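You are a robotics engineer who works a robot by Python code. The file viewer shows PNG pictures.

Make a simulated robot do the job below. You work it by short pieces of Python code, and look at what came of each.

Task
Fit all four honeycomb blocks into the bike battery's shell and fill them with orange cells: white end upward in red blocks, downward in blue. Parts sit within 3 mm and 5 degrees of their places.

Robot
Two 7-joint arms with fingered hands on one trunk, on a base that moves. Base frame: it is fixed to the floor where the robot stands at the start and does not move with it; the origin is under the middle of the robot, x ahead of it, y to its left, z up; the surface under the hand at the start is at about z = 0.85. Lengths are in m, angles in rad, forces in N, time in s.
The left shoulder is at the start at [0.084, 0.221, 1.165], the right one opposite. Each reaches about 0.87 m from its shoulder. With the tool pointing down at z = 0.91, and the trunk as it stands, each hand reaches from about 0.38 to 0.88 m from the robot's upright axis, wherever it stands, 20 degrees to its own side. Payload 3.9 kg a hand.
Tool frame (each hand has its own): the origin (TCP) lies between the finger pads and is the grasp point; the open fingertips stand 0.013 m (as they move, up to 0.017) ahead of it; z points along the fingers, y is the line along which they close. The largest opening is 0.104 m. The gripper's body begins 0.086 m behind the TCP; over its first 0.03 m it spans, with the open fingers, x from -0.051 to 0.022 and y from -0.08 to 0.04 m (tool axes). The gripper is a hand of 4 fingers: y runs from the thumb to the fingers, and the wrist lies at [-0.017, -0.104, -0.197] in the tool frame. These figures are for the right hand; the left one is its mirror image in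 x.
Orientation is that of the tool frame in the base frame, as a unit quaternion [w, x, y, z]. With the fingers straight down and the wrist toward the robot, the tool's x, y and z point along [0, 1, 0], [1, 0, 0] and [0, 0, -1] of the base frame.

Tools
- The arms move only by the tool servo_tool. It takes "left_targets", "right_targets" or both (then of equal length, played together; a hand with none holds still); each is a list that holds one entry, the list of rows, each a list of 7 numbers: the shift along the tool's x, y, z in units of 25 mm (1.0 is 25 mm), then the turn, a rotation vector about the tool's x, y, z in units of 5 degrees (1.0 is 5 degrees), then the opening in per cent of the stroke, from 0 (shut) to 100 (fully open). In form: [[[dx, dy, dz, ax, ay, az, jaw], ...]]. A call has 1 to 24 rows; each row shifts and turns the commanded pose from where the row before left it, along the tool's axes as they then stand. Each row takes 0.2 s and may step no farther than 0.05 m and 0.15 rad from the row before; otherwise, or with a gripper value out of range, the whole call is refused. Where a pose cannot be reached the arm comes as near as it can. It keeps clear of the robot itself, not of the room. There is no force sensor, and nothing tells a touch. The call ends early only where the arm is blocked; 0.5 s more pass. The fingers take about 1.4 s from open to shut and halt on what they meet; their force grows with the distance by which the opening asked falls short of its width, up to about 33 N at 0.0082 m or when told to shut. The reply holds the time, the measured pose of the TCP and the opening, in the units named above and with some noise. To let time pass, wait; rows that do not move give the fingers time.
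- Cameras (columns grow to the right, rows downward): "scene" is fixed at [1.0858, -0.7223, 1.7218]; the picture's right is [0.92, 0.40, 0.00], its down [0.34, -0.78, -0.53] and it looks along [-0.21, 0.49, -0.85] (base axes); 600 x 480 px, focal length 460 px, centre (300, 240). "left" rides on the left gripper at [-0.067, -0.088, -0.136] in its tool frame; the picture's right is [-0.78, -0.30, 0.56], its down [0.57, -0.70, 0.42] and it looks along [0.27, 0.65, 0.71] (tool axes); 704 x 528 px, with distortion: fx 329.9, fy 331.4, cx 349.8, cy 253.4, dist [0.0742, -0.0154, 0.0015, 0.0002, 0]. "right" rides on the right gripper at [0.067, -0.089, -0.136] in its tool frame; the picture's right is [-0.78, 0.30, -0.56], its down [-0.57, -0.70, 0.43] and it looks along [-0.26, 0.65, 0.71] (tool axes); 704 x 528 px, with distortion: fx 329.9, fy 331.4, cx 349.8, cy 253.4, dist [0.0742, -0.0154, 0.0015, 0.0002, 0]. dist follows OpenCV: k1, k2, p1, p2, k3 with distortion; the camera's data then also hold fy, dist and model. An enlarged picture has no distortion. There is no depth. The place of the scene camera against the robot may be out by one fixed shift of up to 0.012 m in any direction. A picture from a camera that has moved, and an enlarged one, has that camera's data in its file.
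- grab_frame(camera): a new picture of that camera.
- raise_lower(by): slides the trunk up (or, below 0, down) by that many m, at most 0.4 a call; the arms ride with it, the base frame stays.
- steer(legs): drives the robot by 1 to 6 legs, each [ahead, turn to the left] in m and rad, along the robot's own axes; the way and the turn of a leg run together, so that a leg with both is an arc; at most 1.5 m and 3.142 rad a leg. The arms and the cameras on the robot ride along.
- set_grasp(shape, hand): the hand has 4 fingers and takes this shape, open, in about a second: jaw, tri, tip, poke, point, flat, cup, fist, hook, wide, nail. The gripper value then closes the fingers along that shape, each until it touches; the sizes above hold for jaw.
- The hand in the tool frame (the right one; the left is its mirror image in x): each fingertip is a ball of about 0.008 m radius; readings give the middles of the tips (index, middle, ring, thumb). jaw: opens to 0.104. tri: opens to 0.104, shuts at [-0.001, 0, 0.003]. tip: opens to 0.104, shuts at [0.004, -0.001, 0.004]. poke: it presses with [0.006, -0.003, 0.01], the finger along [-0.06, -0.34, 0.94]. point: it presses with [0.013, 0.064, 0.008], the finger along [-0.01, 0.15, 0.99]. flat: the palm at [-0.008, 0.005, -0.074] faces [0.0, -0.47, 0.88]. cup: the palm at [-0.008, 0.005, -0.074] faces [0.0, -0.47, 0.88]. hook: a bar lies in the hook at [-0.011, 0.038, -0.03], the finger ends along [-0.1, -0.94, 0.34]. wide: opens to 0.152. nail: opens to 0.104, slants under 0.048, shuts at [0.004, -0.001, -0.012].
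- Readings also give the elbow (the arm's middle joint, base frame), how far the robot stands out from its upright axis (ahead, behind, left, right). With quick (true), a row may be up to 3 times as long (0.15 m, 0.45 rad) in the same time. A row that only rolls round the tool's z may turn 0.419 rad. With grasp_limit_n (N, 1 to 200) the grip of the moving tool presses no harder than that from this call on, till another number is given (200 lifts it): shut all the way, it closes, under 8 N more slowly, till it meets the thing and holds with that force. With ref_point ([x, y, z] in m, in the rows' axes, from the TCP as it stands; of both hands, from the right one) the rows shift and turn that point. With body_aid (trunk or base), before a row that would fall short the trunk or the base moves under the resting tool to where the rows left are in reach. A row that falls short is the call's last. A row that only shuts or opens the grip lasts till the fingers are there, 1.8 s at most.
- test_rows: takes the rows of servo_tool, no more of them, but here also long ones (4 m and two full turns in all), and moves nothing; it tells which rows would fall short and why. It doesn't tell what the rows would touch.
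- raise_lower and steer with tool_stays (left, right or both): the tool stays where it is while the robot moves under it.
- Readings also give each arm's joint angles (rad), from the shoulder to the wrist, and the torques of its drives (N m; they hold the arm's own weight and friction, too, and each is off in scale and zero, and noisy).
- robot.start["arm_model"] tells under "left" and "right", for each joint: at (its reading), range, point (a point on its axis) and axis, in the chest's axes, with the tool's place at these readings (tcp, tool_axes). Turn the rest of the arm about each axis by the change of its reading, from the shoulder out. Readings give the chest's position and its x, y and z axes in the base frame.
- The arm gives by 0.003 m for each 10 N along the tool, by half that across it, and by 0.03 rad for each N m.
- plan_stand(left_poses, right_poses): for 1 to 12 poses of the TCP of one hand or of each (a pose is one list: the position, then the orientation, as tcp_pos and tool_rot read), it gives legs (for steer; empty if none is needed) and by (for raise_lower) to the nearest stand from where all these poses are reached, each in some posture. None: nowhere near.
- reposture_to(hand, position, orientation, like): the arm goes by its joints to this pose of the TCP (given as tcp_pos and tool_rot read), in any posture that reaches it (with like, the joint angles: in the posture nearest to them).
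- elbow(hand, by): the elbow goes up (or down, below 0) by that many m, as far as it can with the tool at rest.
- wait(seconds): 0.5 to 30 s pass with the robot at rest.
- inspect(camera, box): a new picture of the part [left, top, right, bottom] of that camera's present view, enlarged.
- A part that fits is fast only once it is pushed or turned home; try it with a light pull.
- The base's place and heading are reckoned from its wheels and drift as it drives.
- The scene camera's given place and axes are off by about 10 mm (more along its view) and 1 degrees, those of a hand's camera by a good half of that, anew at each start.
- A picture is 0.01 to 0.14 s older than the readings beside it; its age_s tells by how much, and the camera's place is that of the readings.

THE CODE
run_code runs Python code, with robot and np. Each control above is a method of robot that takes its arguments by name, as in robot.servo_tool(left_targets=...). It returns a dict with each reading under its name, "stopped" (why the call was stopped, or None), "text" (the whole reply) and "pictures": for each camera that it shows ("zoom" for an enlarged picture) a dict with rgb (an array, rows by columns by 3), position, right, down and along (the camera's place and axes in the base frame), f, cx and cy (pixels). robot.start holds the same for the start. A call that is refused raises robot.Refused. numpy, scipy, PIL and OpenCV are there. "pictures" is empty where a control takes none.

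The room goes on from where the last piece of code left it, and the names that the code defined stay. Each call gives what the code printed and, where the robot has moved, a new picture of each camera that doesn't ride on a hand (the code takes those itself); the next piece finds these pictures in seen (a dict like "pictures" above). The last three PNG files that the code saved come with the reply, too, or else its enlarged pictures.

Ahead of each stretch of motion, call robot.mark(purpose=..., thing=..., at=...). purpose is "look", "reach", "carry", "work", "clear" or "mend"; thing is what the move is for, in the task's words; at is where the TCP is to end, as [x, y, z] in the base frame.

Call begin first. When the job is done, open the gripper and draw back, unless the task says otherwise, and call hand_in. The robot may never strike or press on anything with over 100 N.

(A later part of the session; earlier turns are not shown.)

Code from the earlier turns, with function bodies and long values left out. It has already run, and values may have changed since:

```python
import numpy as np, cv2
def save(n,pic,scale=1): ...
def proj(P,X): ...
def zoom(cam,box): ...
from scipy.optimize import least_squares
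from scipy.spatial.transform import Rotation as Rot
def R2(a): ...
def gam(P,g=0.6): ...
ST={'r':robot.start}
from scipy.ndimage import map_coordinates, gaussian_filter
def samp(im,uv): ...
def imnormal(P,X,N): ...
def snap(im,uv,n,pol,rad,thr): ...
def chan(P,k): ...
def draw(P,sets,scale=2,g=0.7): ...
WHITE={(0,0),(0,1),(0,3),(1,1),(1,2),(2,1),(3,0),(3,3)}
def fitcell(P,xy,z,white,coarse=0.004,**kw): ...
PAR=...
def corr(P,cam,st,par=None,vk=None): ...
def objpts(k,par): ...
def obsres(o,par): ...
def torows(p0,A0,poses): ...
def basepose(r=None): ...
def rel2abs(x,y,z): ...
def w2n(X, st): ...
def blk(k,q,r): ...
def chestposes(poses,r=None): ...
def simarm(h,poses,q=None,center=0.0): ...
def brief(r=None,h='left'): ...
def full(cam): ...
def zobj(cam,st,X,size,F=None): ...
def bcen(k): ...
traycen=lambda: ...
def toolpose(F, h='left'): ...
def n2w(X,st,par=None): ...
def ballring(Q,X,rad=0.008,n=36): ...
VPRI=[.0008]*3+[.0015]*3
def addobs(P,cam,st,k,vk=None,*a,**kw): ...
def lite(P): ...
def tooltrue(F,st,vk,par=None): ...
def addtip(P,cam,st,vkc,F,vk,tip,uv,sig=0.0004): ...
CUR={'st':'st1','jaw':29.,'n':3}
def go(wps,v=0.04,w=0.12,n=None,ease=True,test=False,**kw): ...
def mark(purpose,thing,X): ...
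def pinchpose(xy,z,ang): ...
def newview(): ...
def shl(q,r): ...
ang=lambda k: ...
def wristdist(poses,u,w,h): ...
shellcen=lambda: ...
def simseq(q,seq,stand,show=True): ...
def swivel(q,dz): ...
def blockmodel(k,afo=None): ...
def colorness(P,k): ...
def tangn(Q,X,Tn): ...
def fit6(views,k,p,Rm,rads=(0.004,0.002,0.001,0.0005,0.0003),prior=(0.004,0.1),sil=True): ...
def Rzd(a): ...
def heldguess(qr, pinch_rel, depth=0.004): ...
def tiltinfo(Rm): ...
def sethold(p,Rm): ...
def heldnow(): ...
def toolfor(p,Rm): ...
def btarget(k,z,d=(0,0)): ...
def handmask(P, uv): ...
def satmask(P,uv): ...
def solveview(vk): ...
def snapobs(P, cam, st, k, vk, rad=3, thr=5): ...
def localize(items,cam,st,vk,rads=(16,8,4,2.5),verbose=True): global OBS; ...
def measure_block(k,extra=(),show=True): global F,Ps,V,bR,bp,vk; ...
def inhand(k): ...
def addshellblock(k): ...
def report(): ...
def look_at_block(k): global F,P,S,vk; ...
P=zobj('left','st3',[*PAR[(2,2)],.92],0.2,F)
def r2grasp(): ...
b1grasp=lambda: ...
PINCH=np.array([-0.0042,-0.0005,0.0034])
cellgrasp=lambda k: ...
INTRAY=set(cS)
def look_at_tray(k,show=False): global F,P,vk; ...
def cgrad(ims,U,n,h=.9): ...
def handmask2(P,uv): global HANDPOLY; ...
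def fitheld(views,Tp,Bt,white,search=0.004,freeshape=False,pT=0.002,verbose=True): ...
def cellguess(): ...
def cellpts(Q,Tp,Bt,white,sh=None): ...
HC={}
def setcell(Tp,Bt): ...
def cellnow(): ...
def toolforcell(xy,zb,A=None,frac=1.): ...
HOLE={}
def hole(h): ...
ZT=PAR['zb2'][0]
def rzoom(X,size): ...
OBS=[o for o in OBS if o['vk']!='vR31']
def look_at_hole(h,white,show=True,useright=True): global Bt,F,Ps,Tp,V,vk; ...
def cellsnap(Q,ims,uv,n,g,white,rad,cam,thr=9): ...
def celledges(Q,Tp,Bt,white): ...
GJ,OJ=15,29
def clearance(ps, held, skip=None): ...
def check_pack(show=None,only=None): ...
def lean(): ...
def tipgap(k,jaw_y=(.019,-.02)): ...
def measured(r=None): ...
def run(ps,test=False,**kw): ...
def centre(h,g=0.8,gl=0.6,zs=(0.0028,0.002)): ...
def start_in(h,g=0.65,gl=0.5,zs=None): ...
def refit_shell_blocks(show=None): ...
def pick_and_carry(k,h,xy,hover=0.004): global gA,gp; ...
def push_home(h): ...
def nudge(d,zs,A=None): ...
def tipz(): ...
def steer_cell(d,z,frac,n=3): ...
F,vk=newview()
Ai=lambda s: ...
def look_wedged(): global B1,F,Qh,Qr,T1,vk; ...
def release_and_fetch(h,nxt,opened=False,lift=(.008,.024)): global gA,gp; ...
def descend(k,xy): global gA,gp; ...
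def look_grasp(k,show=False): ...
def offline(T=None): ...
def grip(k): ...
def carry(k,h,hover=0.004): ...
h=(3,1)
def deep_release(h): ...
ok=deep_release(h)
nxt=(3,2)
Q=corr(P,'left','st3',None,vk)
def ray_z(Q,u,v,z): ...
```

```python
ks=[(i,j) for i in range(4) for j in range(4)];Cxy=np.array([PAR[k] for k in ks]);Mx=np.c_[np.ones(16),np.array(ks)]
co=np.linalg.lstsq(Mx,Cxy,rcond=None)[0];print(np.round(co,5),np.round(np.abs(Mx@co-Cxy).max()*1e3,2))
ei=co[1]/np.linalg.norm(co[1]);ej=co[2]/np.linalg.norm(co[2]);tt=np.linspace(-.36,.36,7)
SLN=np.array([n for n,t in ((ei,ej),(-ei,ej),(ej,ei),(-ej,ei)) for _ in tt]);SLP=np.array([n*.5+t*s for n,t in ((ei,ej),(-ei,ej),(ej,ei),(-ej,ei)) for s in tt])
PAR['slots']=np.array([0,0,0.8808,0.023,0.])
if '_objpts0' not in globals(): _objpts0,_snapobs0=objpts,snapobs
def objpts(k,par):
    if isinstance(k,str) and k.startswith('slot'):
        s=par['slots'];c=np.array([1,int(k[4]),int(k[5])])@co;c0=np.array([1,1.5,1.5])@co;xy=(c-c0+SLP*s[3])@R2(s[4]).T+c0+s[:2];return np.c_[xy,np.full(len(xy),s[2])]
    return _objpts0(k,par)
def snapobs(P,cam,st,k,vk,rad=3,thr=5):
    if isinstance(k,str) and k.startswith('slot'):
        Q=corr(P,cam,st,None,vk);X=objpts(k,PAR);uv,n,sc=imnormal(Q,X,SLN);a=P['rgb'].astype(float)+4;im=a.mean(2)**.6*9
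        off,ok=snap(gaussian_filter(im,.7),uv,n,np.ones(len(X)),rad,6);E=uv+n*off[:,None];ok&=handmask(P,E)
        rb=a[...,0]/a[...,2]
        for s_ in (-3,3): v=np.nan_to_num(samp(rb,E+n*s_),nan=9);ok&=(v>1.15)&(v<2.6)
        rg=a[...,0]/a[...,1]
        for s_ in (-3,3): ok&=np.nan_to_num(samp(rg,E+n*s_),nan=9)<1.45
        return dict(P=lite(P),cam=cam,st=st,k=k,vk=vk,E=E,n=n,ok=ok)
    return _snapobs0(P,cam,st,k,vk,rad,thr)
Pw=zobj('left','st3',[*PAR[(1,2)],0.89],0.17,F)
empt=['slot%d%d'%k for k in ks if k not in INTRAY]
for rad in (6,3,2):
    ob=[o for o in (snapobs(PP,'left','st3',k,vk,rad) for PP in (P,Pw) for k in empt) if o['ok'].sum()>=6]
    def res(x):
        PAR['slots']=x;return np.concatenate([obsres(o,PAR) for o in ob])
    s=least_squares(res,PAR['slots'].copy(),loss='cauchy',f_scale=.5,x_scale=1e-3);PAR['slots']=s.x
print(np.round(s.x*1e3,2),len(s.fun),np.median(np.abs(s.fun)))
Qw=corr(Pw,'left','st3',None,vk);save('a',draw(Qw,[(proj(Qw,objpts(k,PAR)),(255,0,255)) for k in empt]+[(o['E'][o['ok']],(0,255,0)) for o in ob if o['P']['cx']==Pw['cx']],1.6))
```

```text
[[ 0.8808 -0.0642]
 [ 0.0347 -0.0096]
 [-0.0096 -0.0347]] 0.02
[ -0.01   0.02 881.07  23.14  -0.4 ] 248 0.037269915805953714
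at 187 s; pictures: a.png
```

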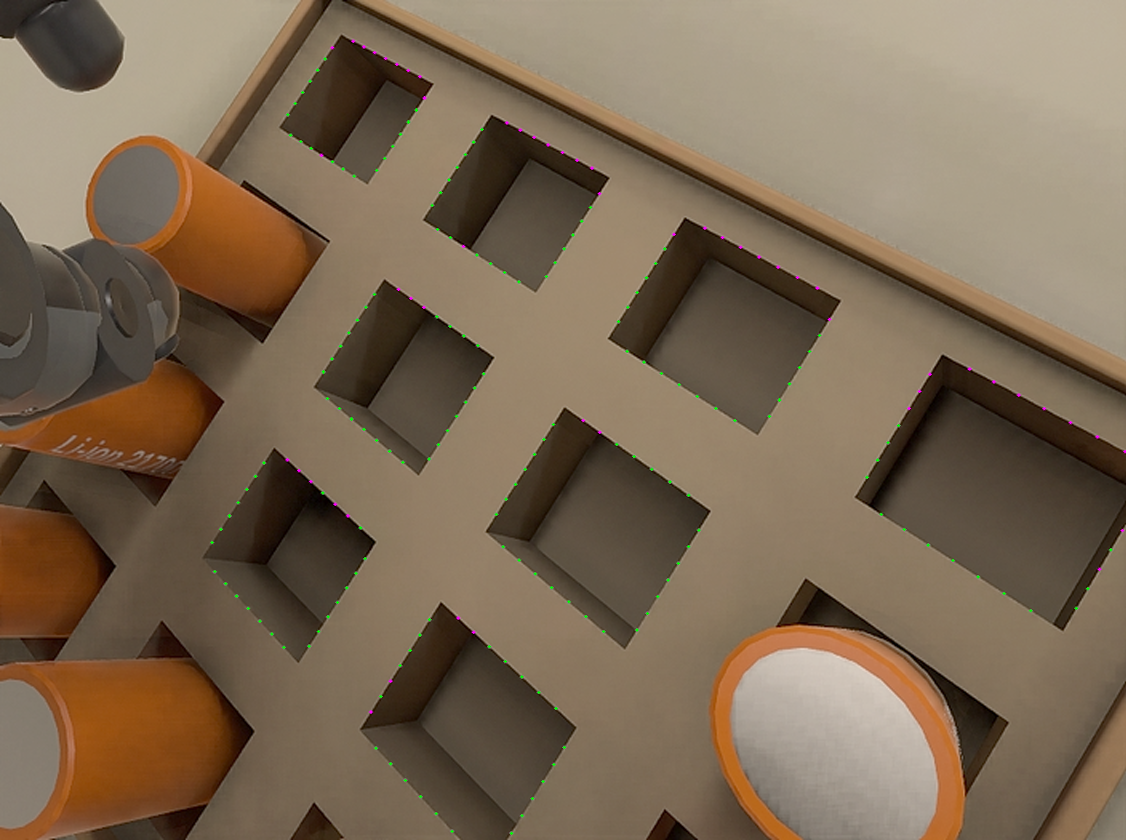

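```python
def look_at_tray(k,show=False):
    global F,vk,P
    F,vk=newview();st='st3'
    P=zobj('left',st,[*PAR[k],0.925],0.16,F);P2=zoom('left',[190,290,610,528]);Pw=zobj('left',st,[*(PAR[k]+co[2]*.7-co[1]*.3),0.885],0.2,F)
    Q=corr(P,'left',st);p,inf=fitcell(Q,PAR[k],PAR['zc'][0],k in WHITE,0.005)
    if inf['frac']>.7: PAR[vk][:2]=PAR[k]-p[:2]
    else: print('target top not found',inf['frac'])
    items=[(P,c) for c in INTRAY]+[(P2,c) for c in INTRAY if np.linalg.norm(PAR[c]-PAR[k])>.06]+[(Pw,'slot%d%d'%c) for c in ks if c not in INTRAY]
    localize(items,'left',st,vk,rads=(7,4,2.5),verbose=False)
    tp,tA=tooltrue(F,st,vk);d=tp-CUR['p'];ob=[o for o in OBS if o['vk']==vk];rr=np.concatenate([obsres(o,PAR) for o in ob])
    p,inf=fitcell(corr(P,'left',st,None,vk),PAR[k],PAR['zc'][int(k in WHITE)],k in WHITE,0.002)
    print('tray: true-cmd',np.round(d*1e3,2),np.round(Rot.from_matrix(tA@CUR['A'].T).as_rotvec()*1e3,1),'cell off',np.round((p[:2]-PAR[k])*1e3,2),round(inf['frac'],2),'objs',len(ob),'pts',len(rr),'rms %.2f'%rr.std())
    CUR['p'],CUR['A']=tp,tA
    if show:
        Q=corr(P,'left',st,None,vk);save('a',draw(Q,[(proj(Q,objpts(c,PAR)),(0,255,0)) for c in list(INTRAY)+['slot%d%d'%c for c in ks if c not in INTRAY]],1.2))
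    return p[:2],inf['frac'],d
def grip(k,o):
    run([(CUR['p'],CUR['A'],GJ)]);w=ST['r']['left_grip_width'];print('grip width',w);assert w>0.0135
    INTRAY.discard(k);HC['T']=PINCH+[o[0]*.97+o[1]*.24,0.0003,o[2]-.0003];HC['B']=HC['T']+CUR['A'].T@[0,0,-.07]
def take(k,xy,h):
    descend(k,xy);o,fr=look_grasp(k)
    ol=o[0]*.97+o[1]*.24
    if fr<.7 or not(-.0014<ol<.0009) or not(-.0068<o[2]<-.0036) or abs(o[1])>.0025:
        print('NOT CENTRED',round(ol*1e3,2));return o,False
    grip(k,o);carry(k,h);return o,True
h=(2,1);xy,fr,d=look_at_tray(nxt)
o,ok=take(nxt,xy,h)
if ok: e=look_at_hole(h,False,True);print('off line',offline(),np.round((HC['T']-PINCH)*1e3,2))
```

```text
tray: true-cmd [ 0.  0. -0.] [-0.1 -0.1  0. ] cell off [ 0.02 -0.02] 1.0 objs 9 pts 182 rms 0.17
  track 3 rows [-1.35  0.19 -0.79] [1.1 0.2 3.2] chest z 1.1607
tray: true-cmd [ 0.45  0.24 -0.1 ] [-4.3  0.8  1.6] cell off [ 0.03 -0.  ] 1.0 objs 8 pts 162 rms 0.16
  cell top - pinch (tool axes) mm [-1.06 -0.18 -4.98] fit 1.0 tips [-0.0085, 0.022, 0.004] [-0.0007, -0.0235, 0.0032]
  track 1 rows [-1.25 -0.11 -0.89] [1.1 0.2 3.2] chest z 1.1607
grip width 0.0174
rows 14 clearance mm 3.5
  track 14 rows [-0.24  0.04 -0.55] [ 5.2  0.5 -3. ] chest z 1.1618
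hole (2, 1) edges 521 rms 0.42 true-cmd [-1.65 -0.14  0.21] [11.6 -4.9 -3. ]
 cellfit n [[17, 33, 23, 15, 7]] med 0.16 sd [0.16 0.04 0.18 0.09 0.05] 
 hand: foot err [-1.21  1.17  4.88] lean [-0.29 -1.05] in-hand shift [-0.2   0.23  0.23] [-1.58  1.01  0.22]
 cellfit n [[17, 33, 24, 15, 8], [22, 41, 25, 15, 11], [0, 24, 10, 2, 1]] med 0.28 sd [0.06 0.03 0.06 0.06 0.05] 
 all : foot err [-1.05  1.14  4.5 ] lean [-0.18 -1.06] right edges 334
off line -0.78 [-0.86  0.24 -5.13]
at 193 s; pictures: scene, a.png, b.png, c.png
```

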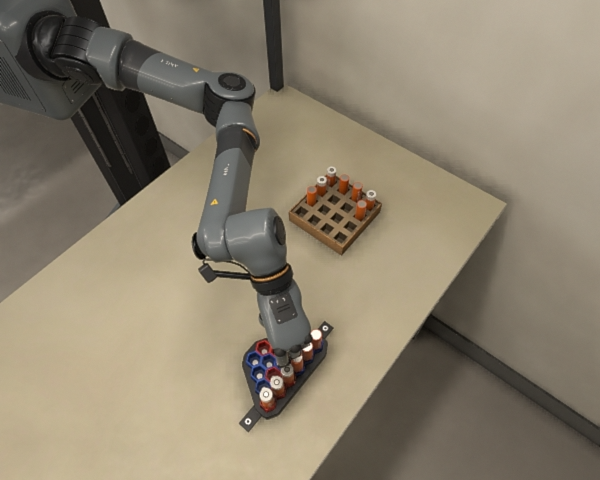

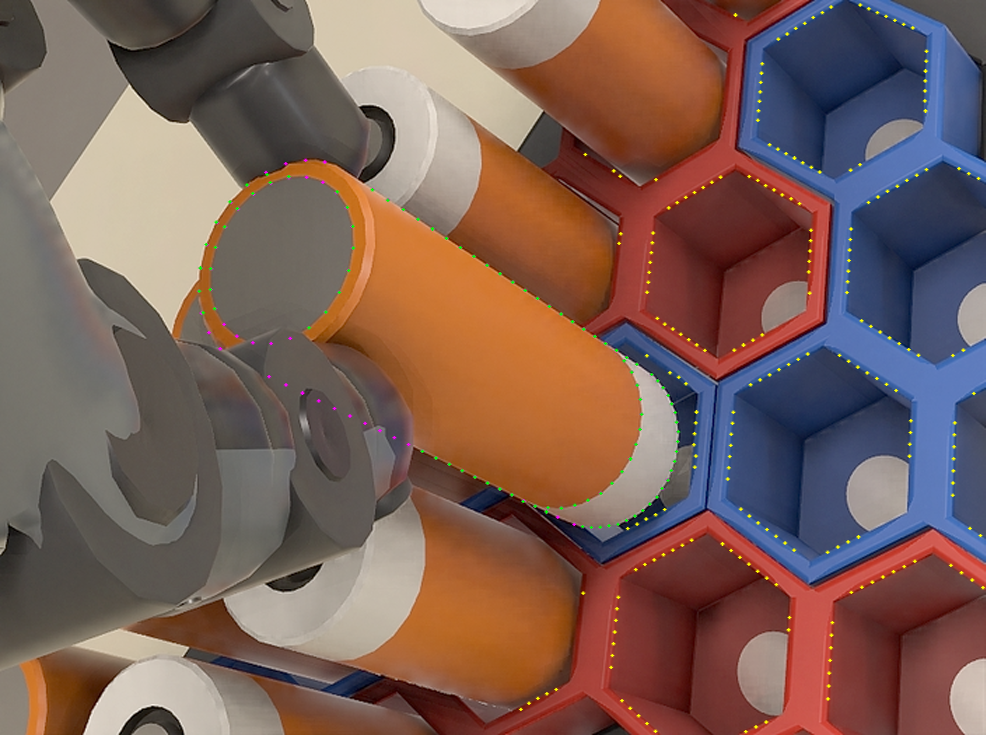

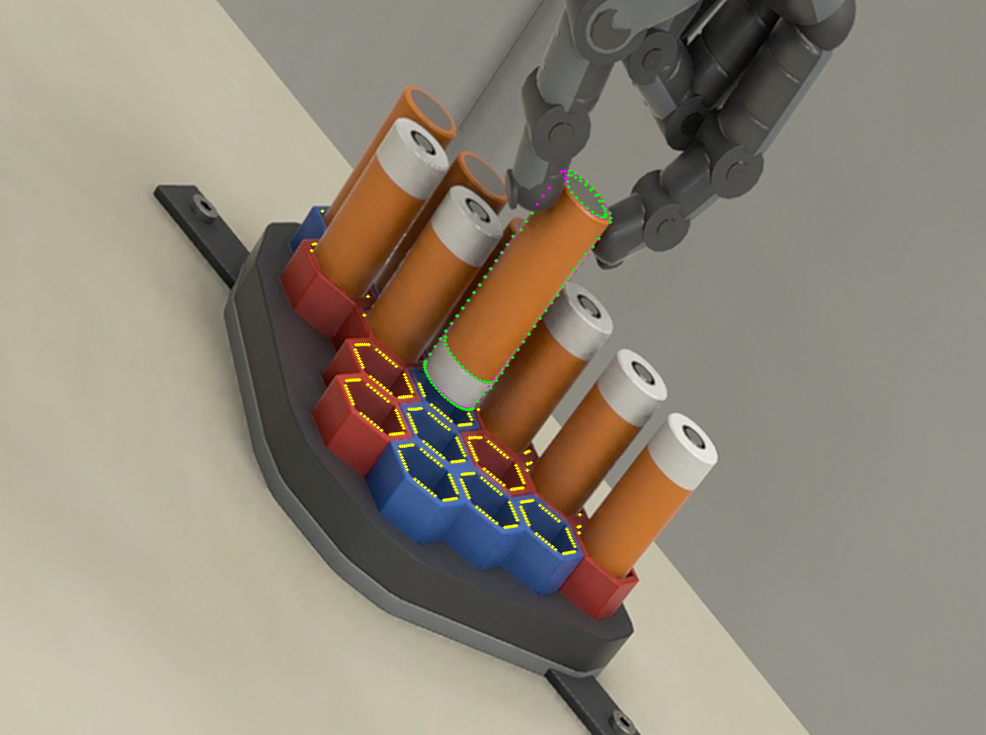

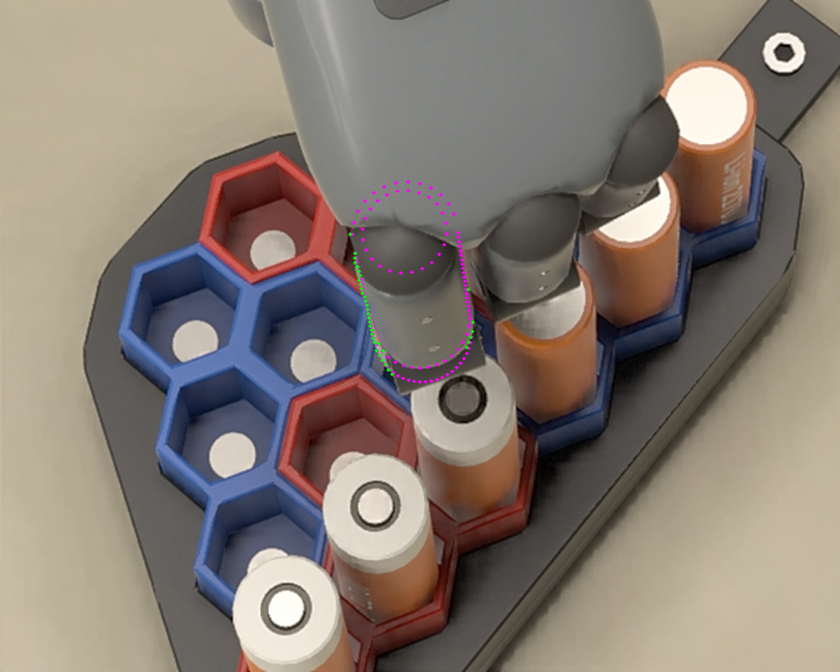

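```python
def approach(h,white,g=0.75,pre=(0.,0.2)):
    global e
    d=-e[:2]*1e3*g+pre;z=e[2]*1e3
    nudge(d,([z*.55] if z>4.5 else [])+[min(2.0,z),1.0]);e=look_at_hole(h,white,False);print('off line',offline())
def enter(h,white,g=0.7):
    global e
    d=-e[:2]*1e3*g;z=e[2]*1e3
    nudge(d,[min(z,0.)-.1,-1.3,-2.6]);e=look_at_hole(h,white,False);print('off line',offline())
    return e[2]<-0.0016 and np.linalg.norm(e[:2])<.0012 and lean()<2.5
approach(h,False);inside=False
if np.linalg.norm(e[:2])<.0012: inside=enter(h,False)
print('inside',inside)
```

```text
track 2 rows [-0.52  0.33 -1.16] [ 5.2  0.5 -3. ] chest z 1.1618
hole (2, 1) edges 500 rms 0.43 true-cmd [-0.56  0.08 -0.56] [ 0.  -2.2 -0.2]
 hand: foot err [-0.9   0.51  0.79] lean [-0.45 -0.94] in-hand shift [-0.4   0.09  0.36] [-0.23 -0.06  0.36]
 all : foot err [-0.78  0.49  0.5 ] lean [-0.37 -0.95] right edges 308
off line -0.89
  track 3 rows [-1.44  0.92 -0.76] [ 5.2  0.5 -3. ] chest z 1.1618
hole (2, 1) edges 511 rms 0.45 true-cmd [-0.25  0.84  0.02] [0.6 0.1 0. ]
 hand: foot err [-0.39  0.58 -2.41] lean [-0.71 -0.57] in-hand shift [-0.32  0.05  0.17] [ 0.1  -0.45  0.16]
 all : foot err [-0.25  0.56 -2.74] lean [-0.59 -0.58] right edges 309
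off line -0.91
inside True
at 195 s; pictures: scene, 792_zoom.png, 793_zoom.png, 795_zoom.png
```

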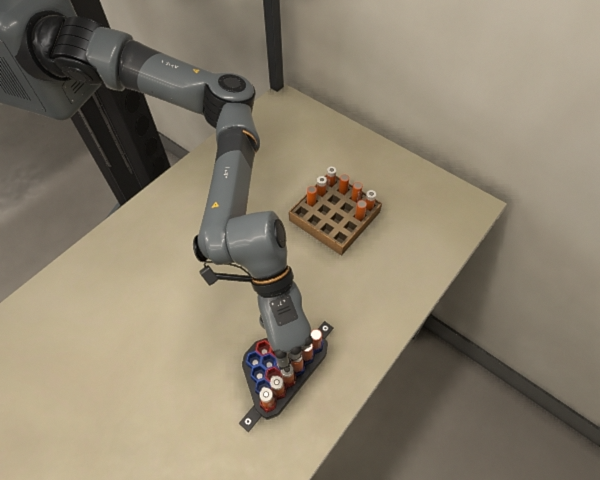

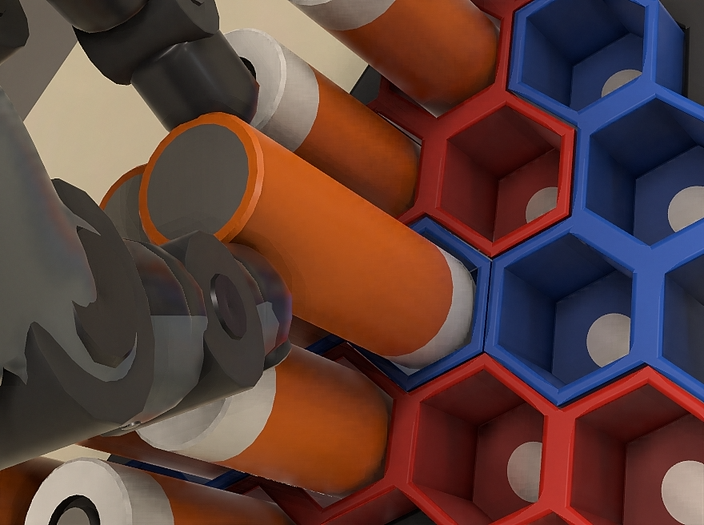

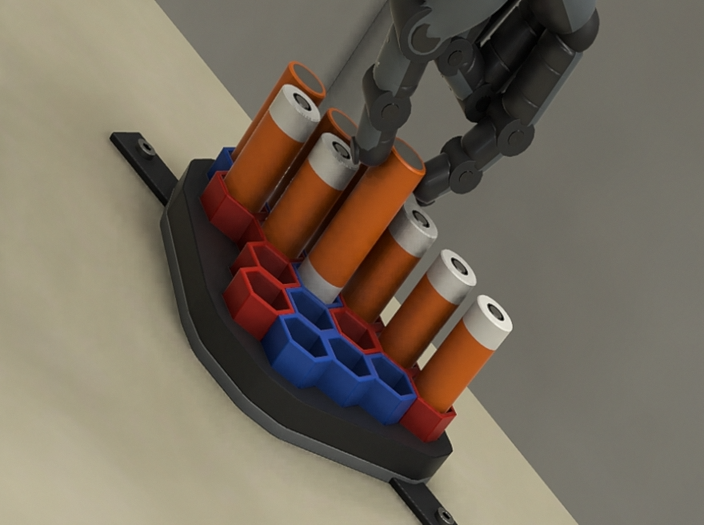

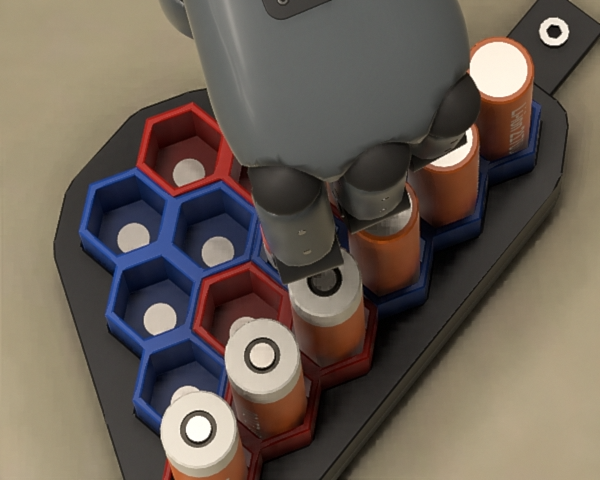

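```python
def finish_and_fetch(h,nxt):
    ok=deep_release(h);print('seated',ok)
    if not ok: return None
    release_and_fetch(h,nxt,opened=True,lift=(.006,.016))
    refit_shell_blocks();check_pack('bc',only=[h]);return look_at_tray(nxt,True)[0]
nxt=(3,0);xy=finish_and_fetch(h,nxt)
```

```text
track 2 rows [-0.38  1.09 -1.22] [ 4.4  2.3 -3. ] chest z 1.1618
  track 1 rows [-0.8  -0.21 -0.62] [ 5.2  0.5 -3. ] chest z 1.1618
released at depth 9.0; seated top seen by right cam: off [-0.3 -0.2] 1.0
seated True
  track 13 rows [1.19 0.99 0.48] [ 3.  -2.1 -2.8] chest z 1.159
 r1 moved [ 0.07 -0.08 -4.11] 0.51; b2 moved [-0.04  0.27  2.02] 0.45; b1 moved [ 0.01 -0.    0.63] 0.84; r2 moved [ 0.17 -0.04  1.23] 0.51;
 cell (2, 1) white down top - seat [-0.3 -0.1  0. ] fits 1.0 1.0
tray: true-cmd [ 2.59 -0.19 -4.62] [-9.7  6.5 -2.3] cell off [-0.07  0.02] 1.0 objs 13 pts 256 rms 0.24
at 200 s; pictures: scene, b.png, c.png, a.png
```

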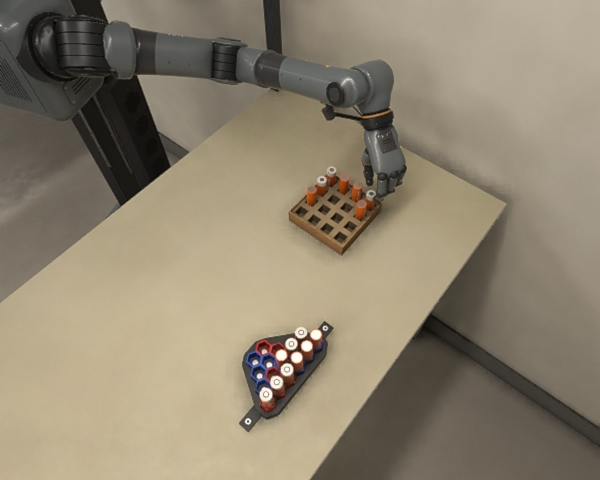

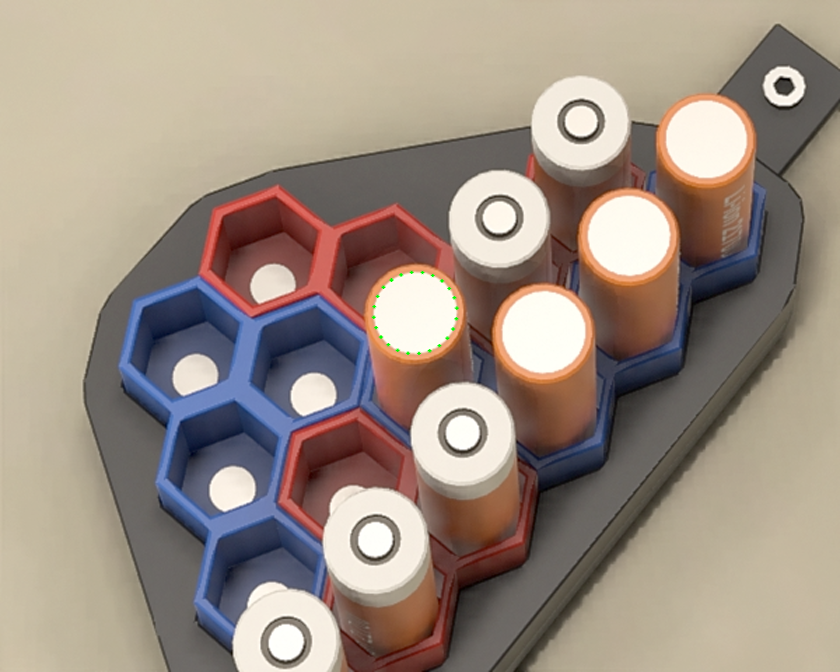

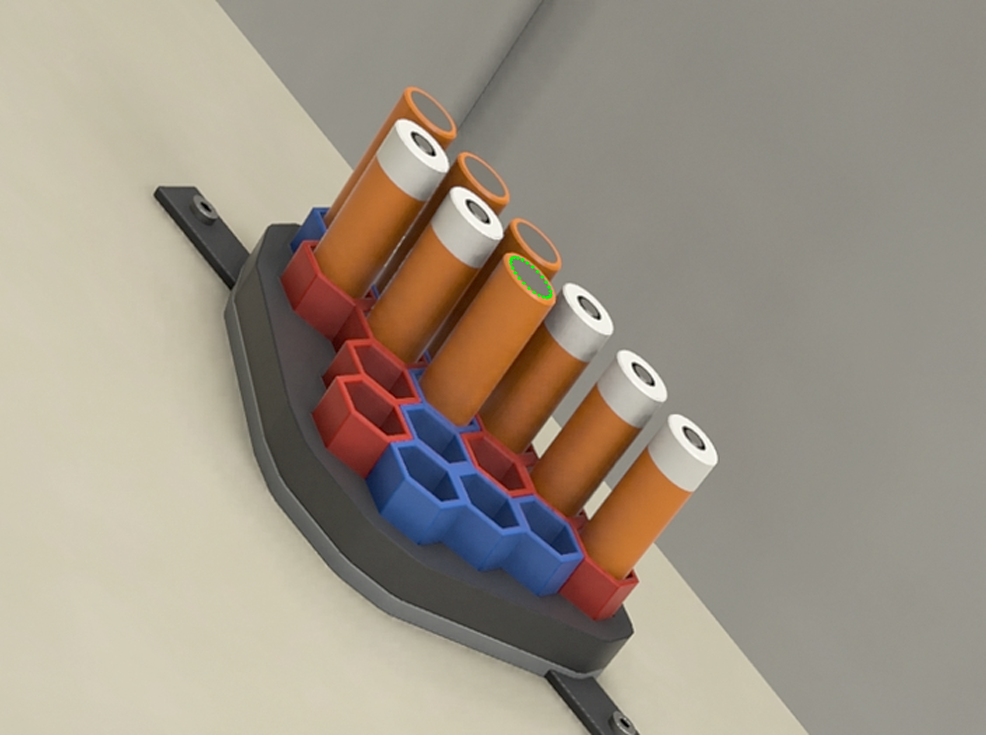

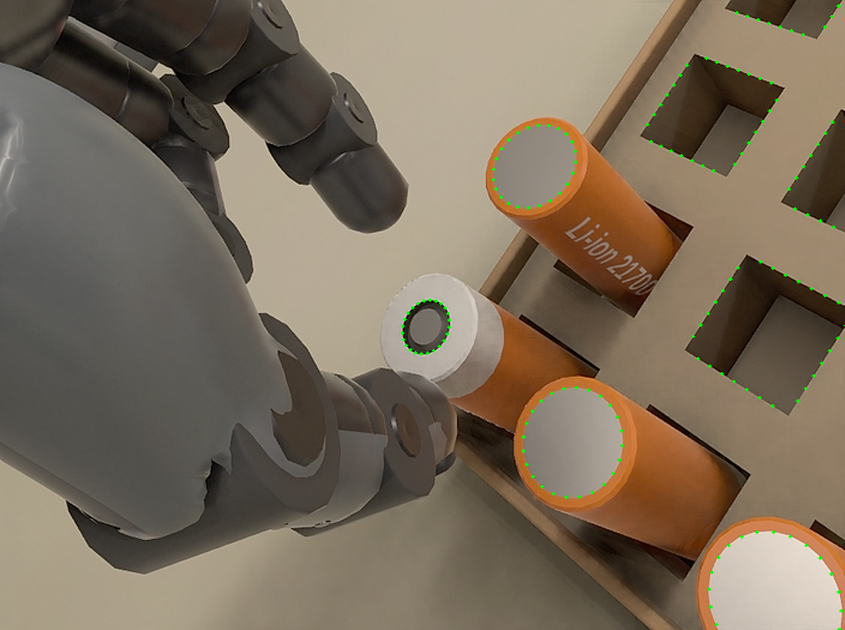

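```python
BIAS=dict(B=np.array([-.0028,.0010,.0008]),T=np.array([-.0015,.0002,.0008]))
h=(1,1);o,ok=take(nxt,xy,h)
if ok: e=look_at_hole(h,True,True);print('off line',offline(),np.round((HC['T']-PINCH)*1e3,2))
```

```text
track 3 rows [ 1.04 -0.05  0.36] [ 4.9  2.8 -5.1] chest z 1.1589
tray: true-cmd [-0.9  -0.73  0.32] [ 3.7  2.4 -2.4] cell off [-0.08  0.01] 1.0 objs 13 pts 243 rms 0.23
  cell top - pinch (tool axes) mm [ 0.54  0.18 -4.59] fit 1.0 tips [-0.0084, 0.0224, 0.0041] [0.0002, -0.0229, 0.0029]
  track 1 rows [ 0.23 -0.24  0.26] [ 4.9  2.8 -5.1] chest z 1.1589
grip width 0.0169
rows 17 clearance mm 3.3
  track 17 rows [-1.78  1.41 -0.79] [ 3.7  5.1 -2.5] chest z 1.1564
hole (1, 1) edges 407 rms 0.50 true-cmd [0.03 0.43 1.66] [ 1.7 -3.2  2.8]
 cellfit n [[24, 32, 19, 7, 8]] med 0.12 sd [0.17 0.03 0.19 0.09 0.04] 
 hand: foot err [2.23 0.42 4.34] lean [-0.22  0.23] in-hand shift [ 0.42  0.48 -0.48] [-0.83  0.88 -0.5 ]
 cellfit n [[24, 32, 19, 9, 8], [23, 41, 25, 12, 7], [0, 14, 5, 1, 0]] med 0.35 sd [0.08 0.02 0.08 0.06 0.04] 
 all : foot err [2.32 0.39 4.16] lean [-0.15  0.23] right edges 287
off line 1.37 [ 1.3   0.43 -4.21]
at 206 s; pictures: scene, a.png, b.png, c.png
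```

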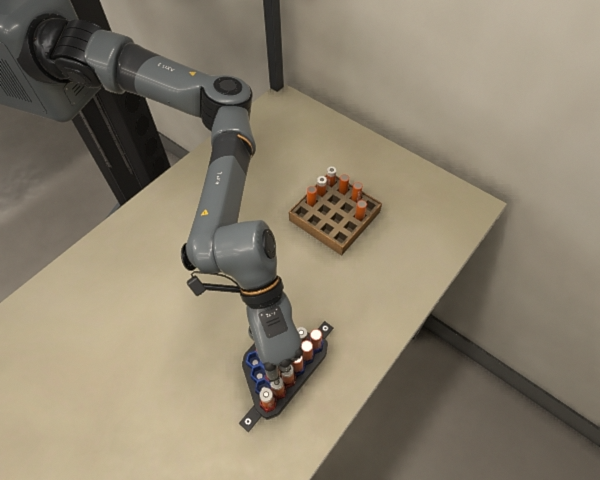

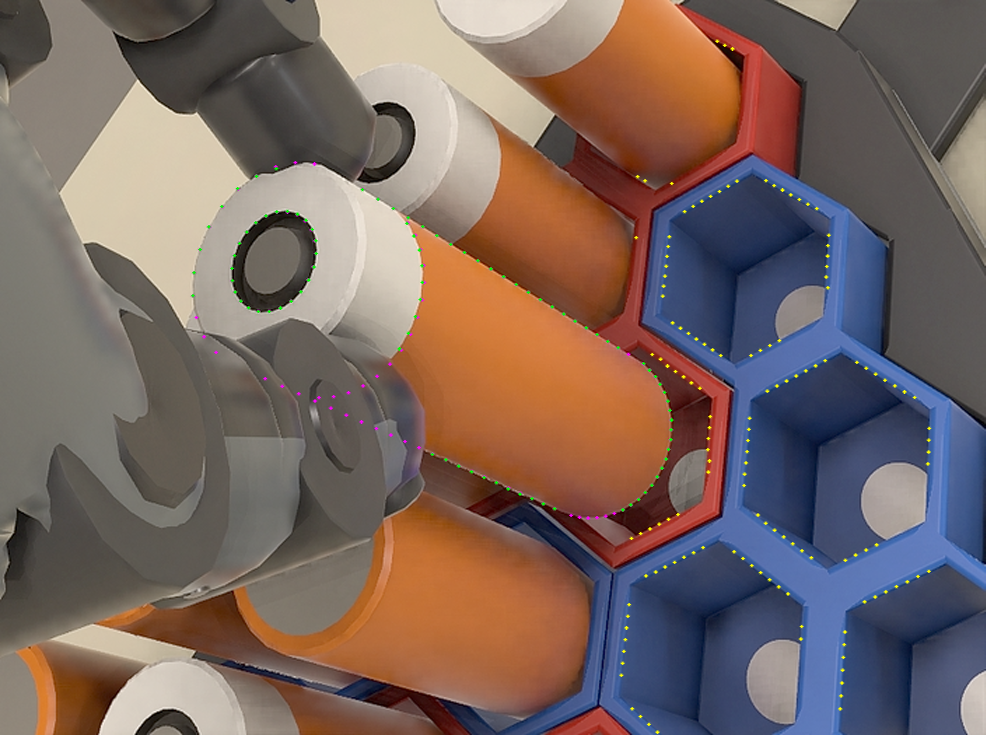

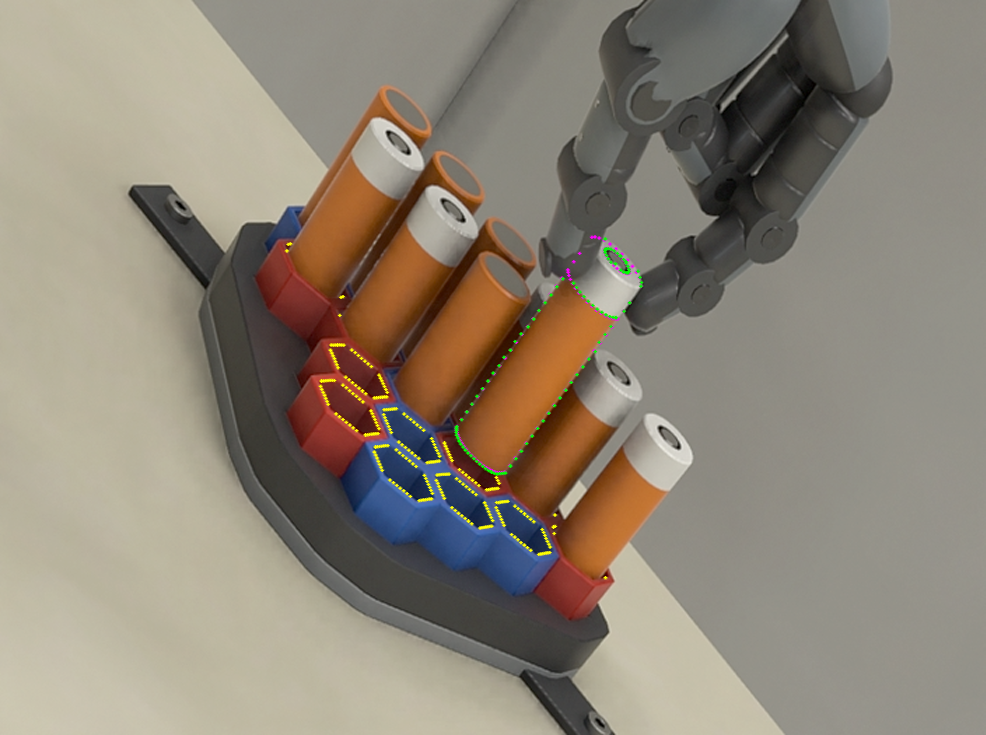

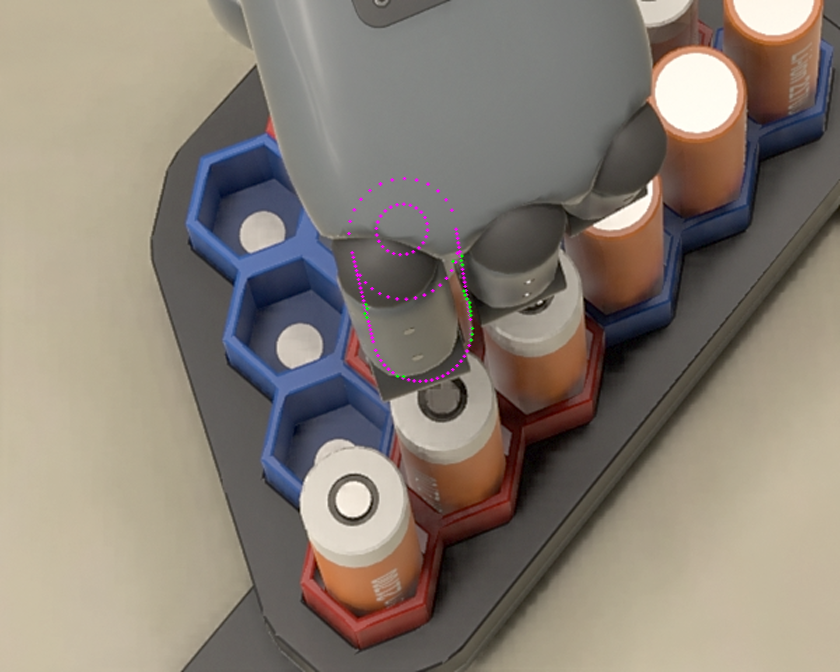

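```python
approach(h,True,g=0.8,pre=(0.,0.));inside=False
if np.linalg.norm(e[:2])<.0012: inside=enter(h,True)
print('inside',inside)
```

```text
track 2 rows [-0.99 -1.72 -0.94] [ 2.9  6.9 -2.6] chest z 1.1564
hole (1, 1) edges 394 rms 0.46 true-cmd [ 0.05 -0.91  0.1 ] [-0.3  0.7 -0.1]
 hand: foot err [ 0.17 -2.25  1.44] lean [-0.01  1.51] in-hand shift [-0.18  0.14  0.31] [-0.3  -1.4   0.34]
 all : foot err [ 0.24 -2.26  1.28] lean [0.08 1.51] right edges 277
off line 1.44
inside False
at 207 s; pictures: scene, 830_zoom.png, 831_zoom.png, 833_zoom.png
```

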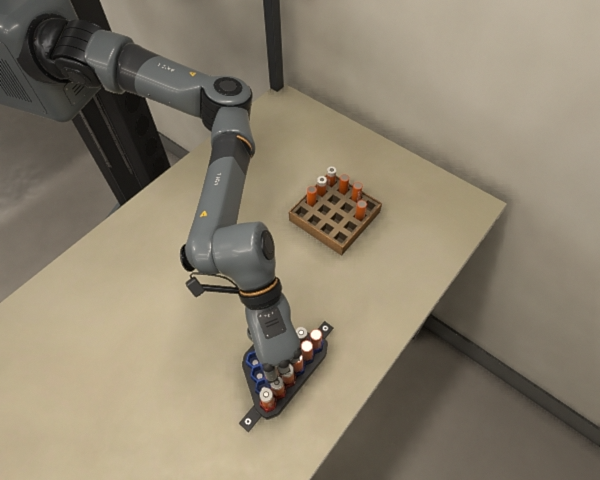

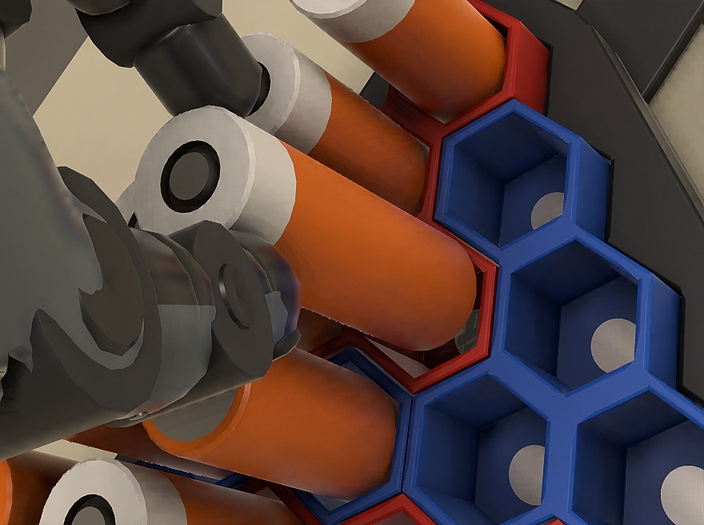

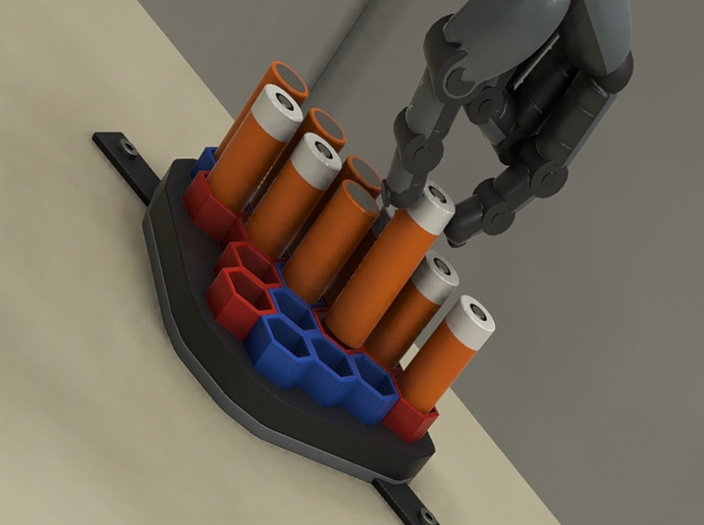

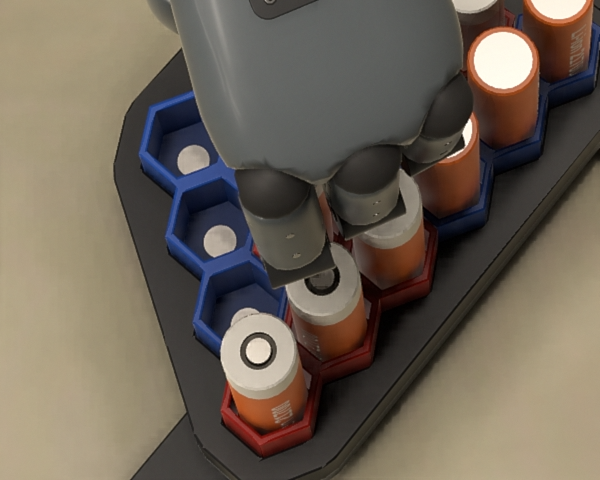

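```python
nudge((-0.1,1.5),(1.0,0.4));e=look_at_hole(h,True,False);print('off line',offline());inside=False
if np.linalg.norm(e[:2])<.0012: inside=enter(h,True,0.6)
print('inside',inside)
```

```text
track 2 rows [-0.03 -0.42 -0.94] [ 2.9  6.9 -2.6] chest z 1.1564
hole (1, 1) edges 432 rms 0.47 true-cmd [0.31 0.14 0.06] [ 2.8 -1.6  0.6]
 hand: foot err [0.5  0.87 0.02] lean [0.33 0.46] in-hand shift [ 0.35  0.22 -0.42] [-0.06  1.31 -0.43]
 all : foot err [ 0.52  0.85 -0.07] lean [0.43 0.47] right edges 273
off line 1.98
  track 3 rows [-0.72  0.04 -3.02] [ 2.9  6.9 -2.6] chest z 1.1564
hole (1, 1) edges 397 rms 0.48 true-cmd [-0.3  -0.14 -0.22] [-2.8 -0.4 -0.7]
 hand: foot err [-0.    0.46 -2.07] lean [0.45 0.28] in-hand shift [0.11 0.01 0.75] [0.06 0.45 0.75]
 all : foot err [-0.11  0.45 -1.97] lean [0.48 0.3 ] right edges 269
off line 2.03
inside True
at 209 s; pictures: scene, 845_zoom.png, 846_zoom.png, 848_zoom.png
```

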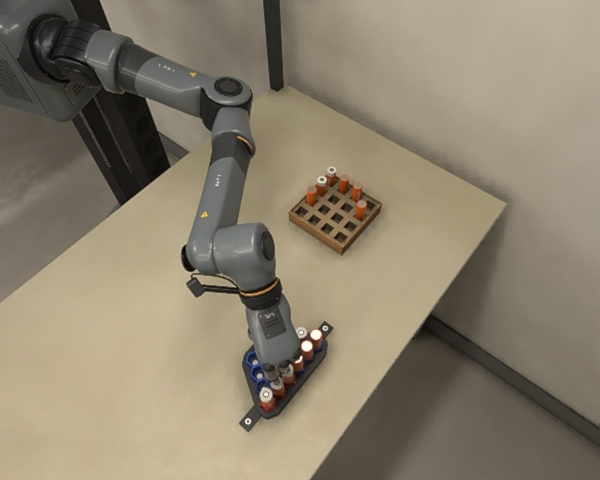

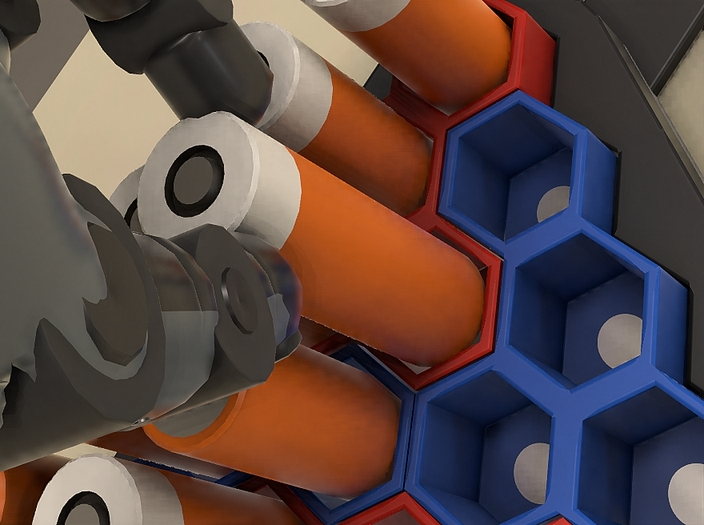

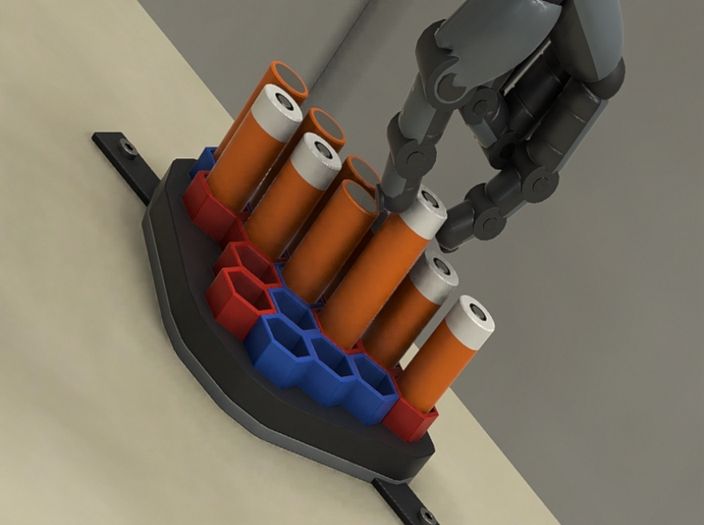

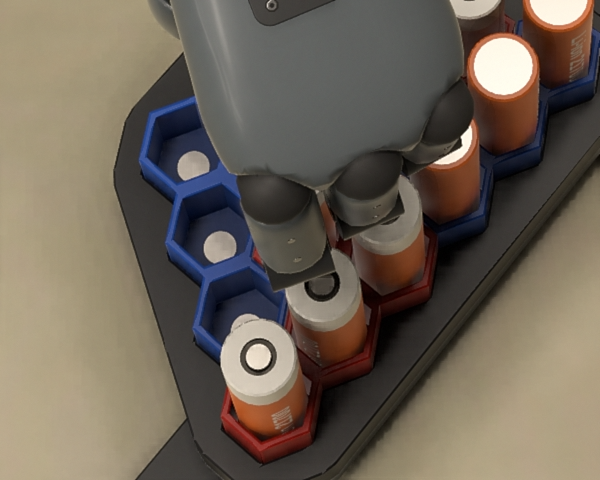

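```python
nxt=(0,2);xy=finish_and_fetch(h,nxt)
```

```text
track 2 rows [-0.84 -0.3  -0.17] [ 2.9  6.9 -2.6] chest z 1.1564
  track 1 rows [-0.84 -0.3   0.33] [ 2.9  6.9 -2.6] chest z 1.1564
released at depth 9.0; seated top seen by right cam: off [0.1 0.1] 1.0
seated True
  track 13 rows [-0.5   1.24 -0.16] [ 2.7 -2.4 -3. ] chest z 1.1598
 r1 moved [ 0.08 -0.08 -3.9 ] 0.50; b2 moved [-0.04  0.18  3.34] 0.40; b1 moved [ 0.02 -0.01  0.37] 0.82; r2 moved [ 0.01  0.16 -0.54] 0.42;
 cell (1, 1) white up top - seat [ 0.1  0.2 -0. ] fits 1.0 1.0
tray: true-cmd [ 0.12  0.36 -2.6 ] [-3.7  1.9 -0.4] cell off [0.06 0.02] 1.0 objs 4 pts 74 rms 0.12
at 215 s; pictures: scene, b.png, c.png, a.png
```

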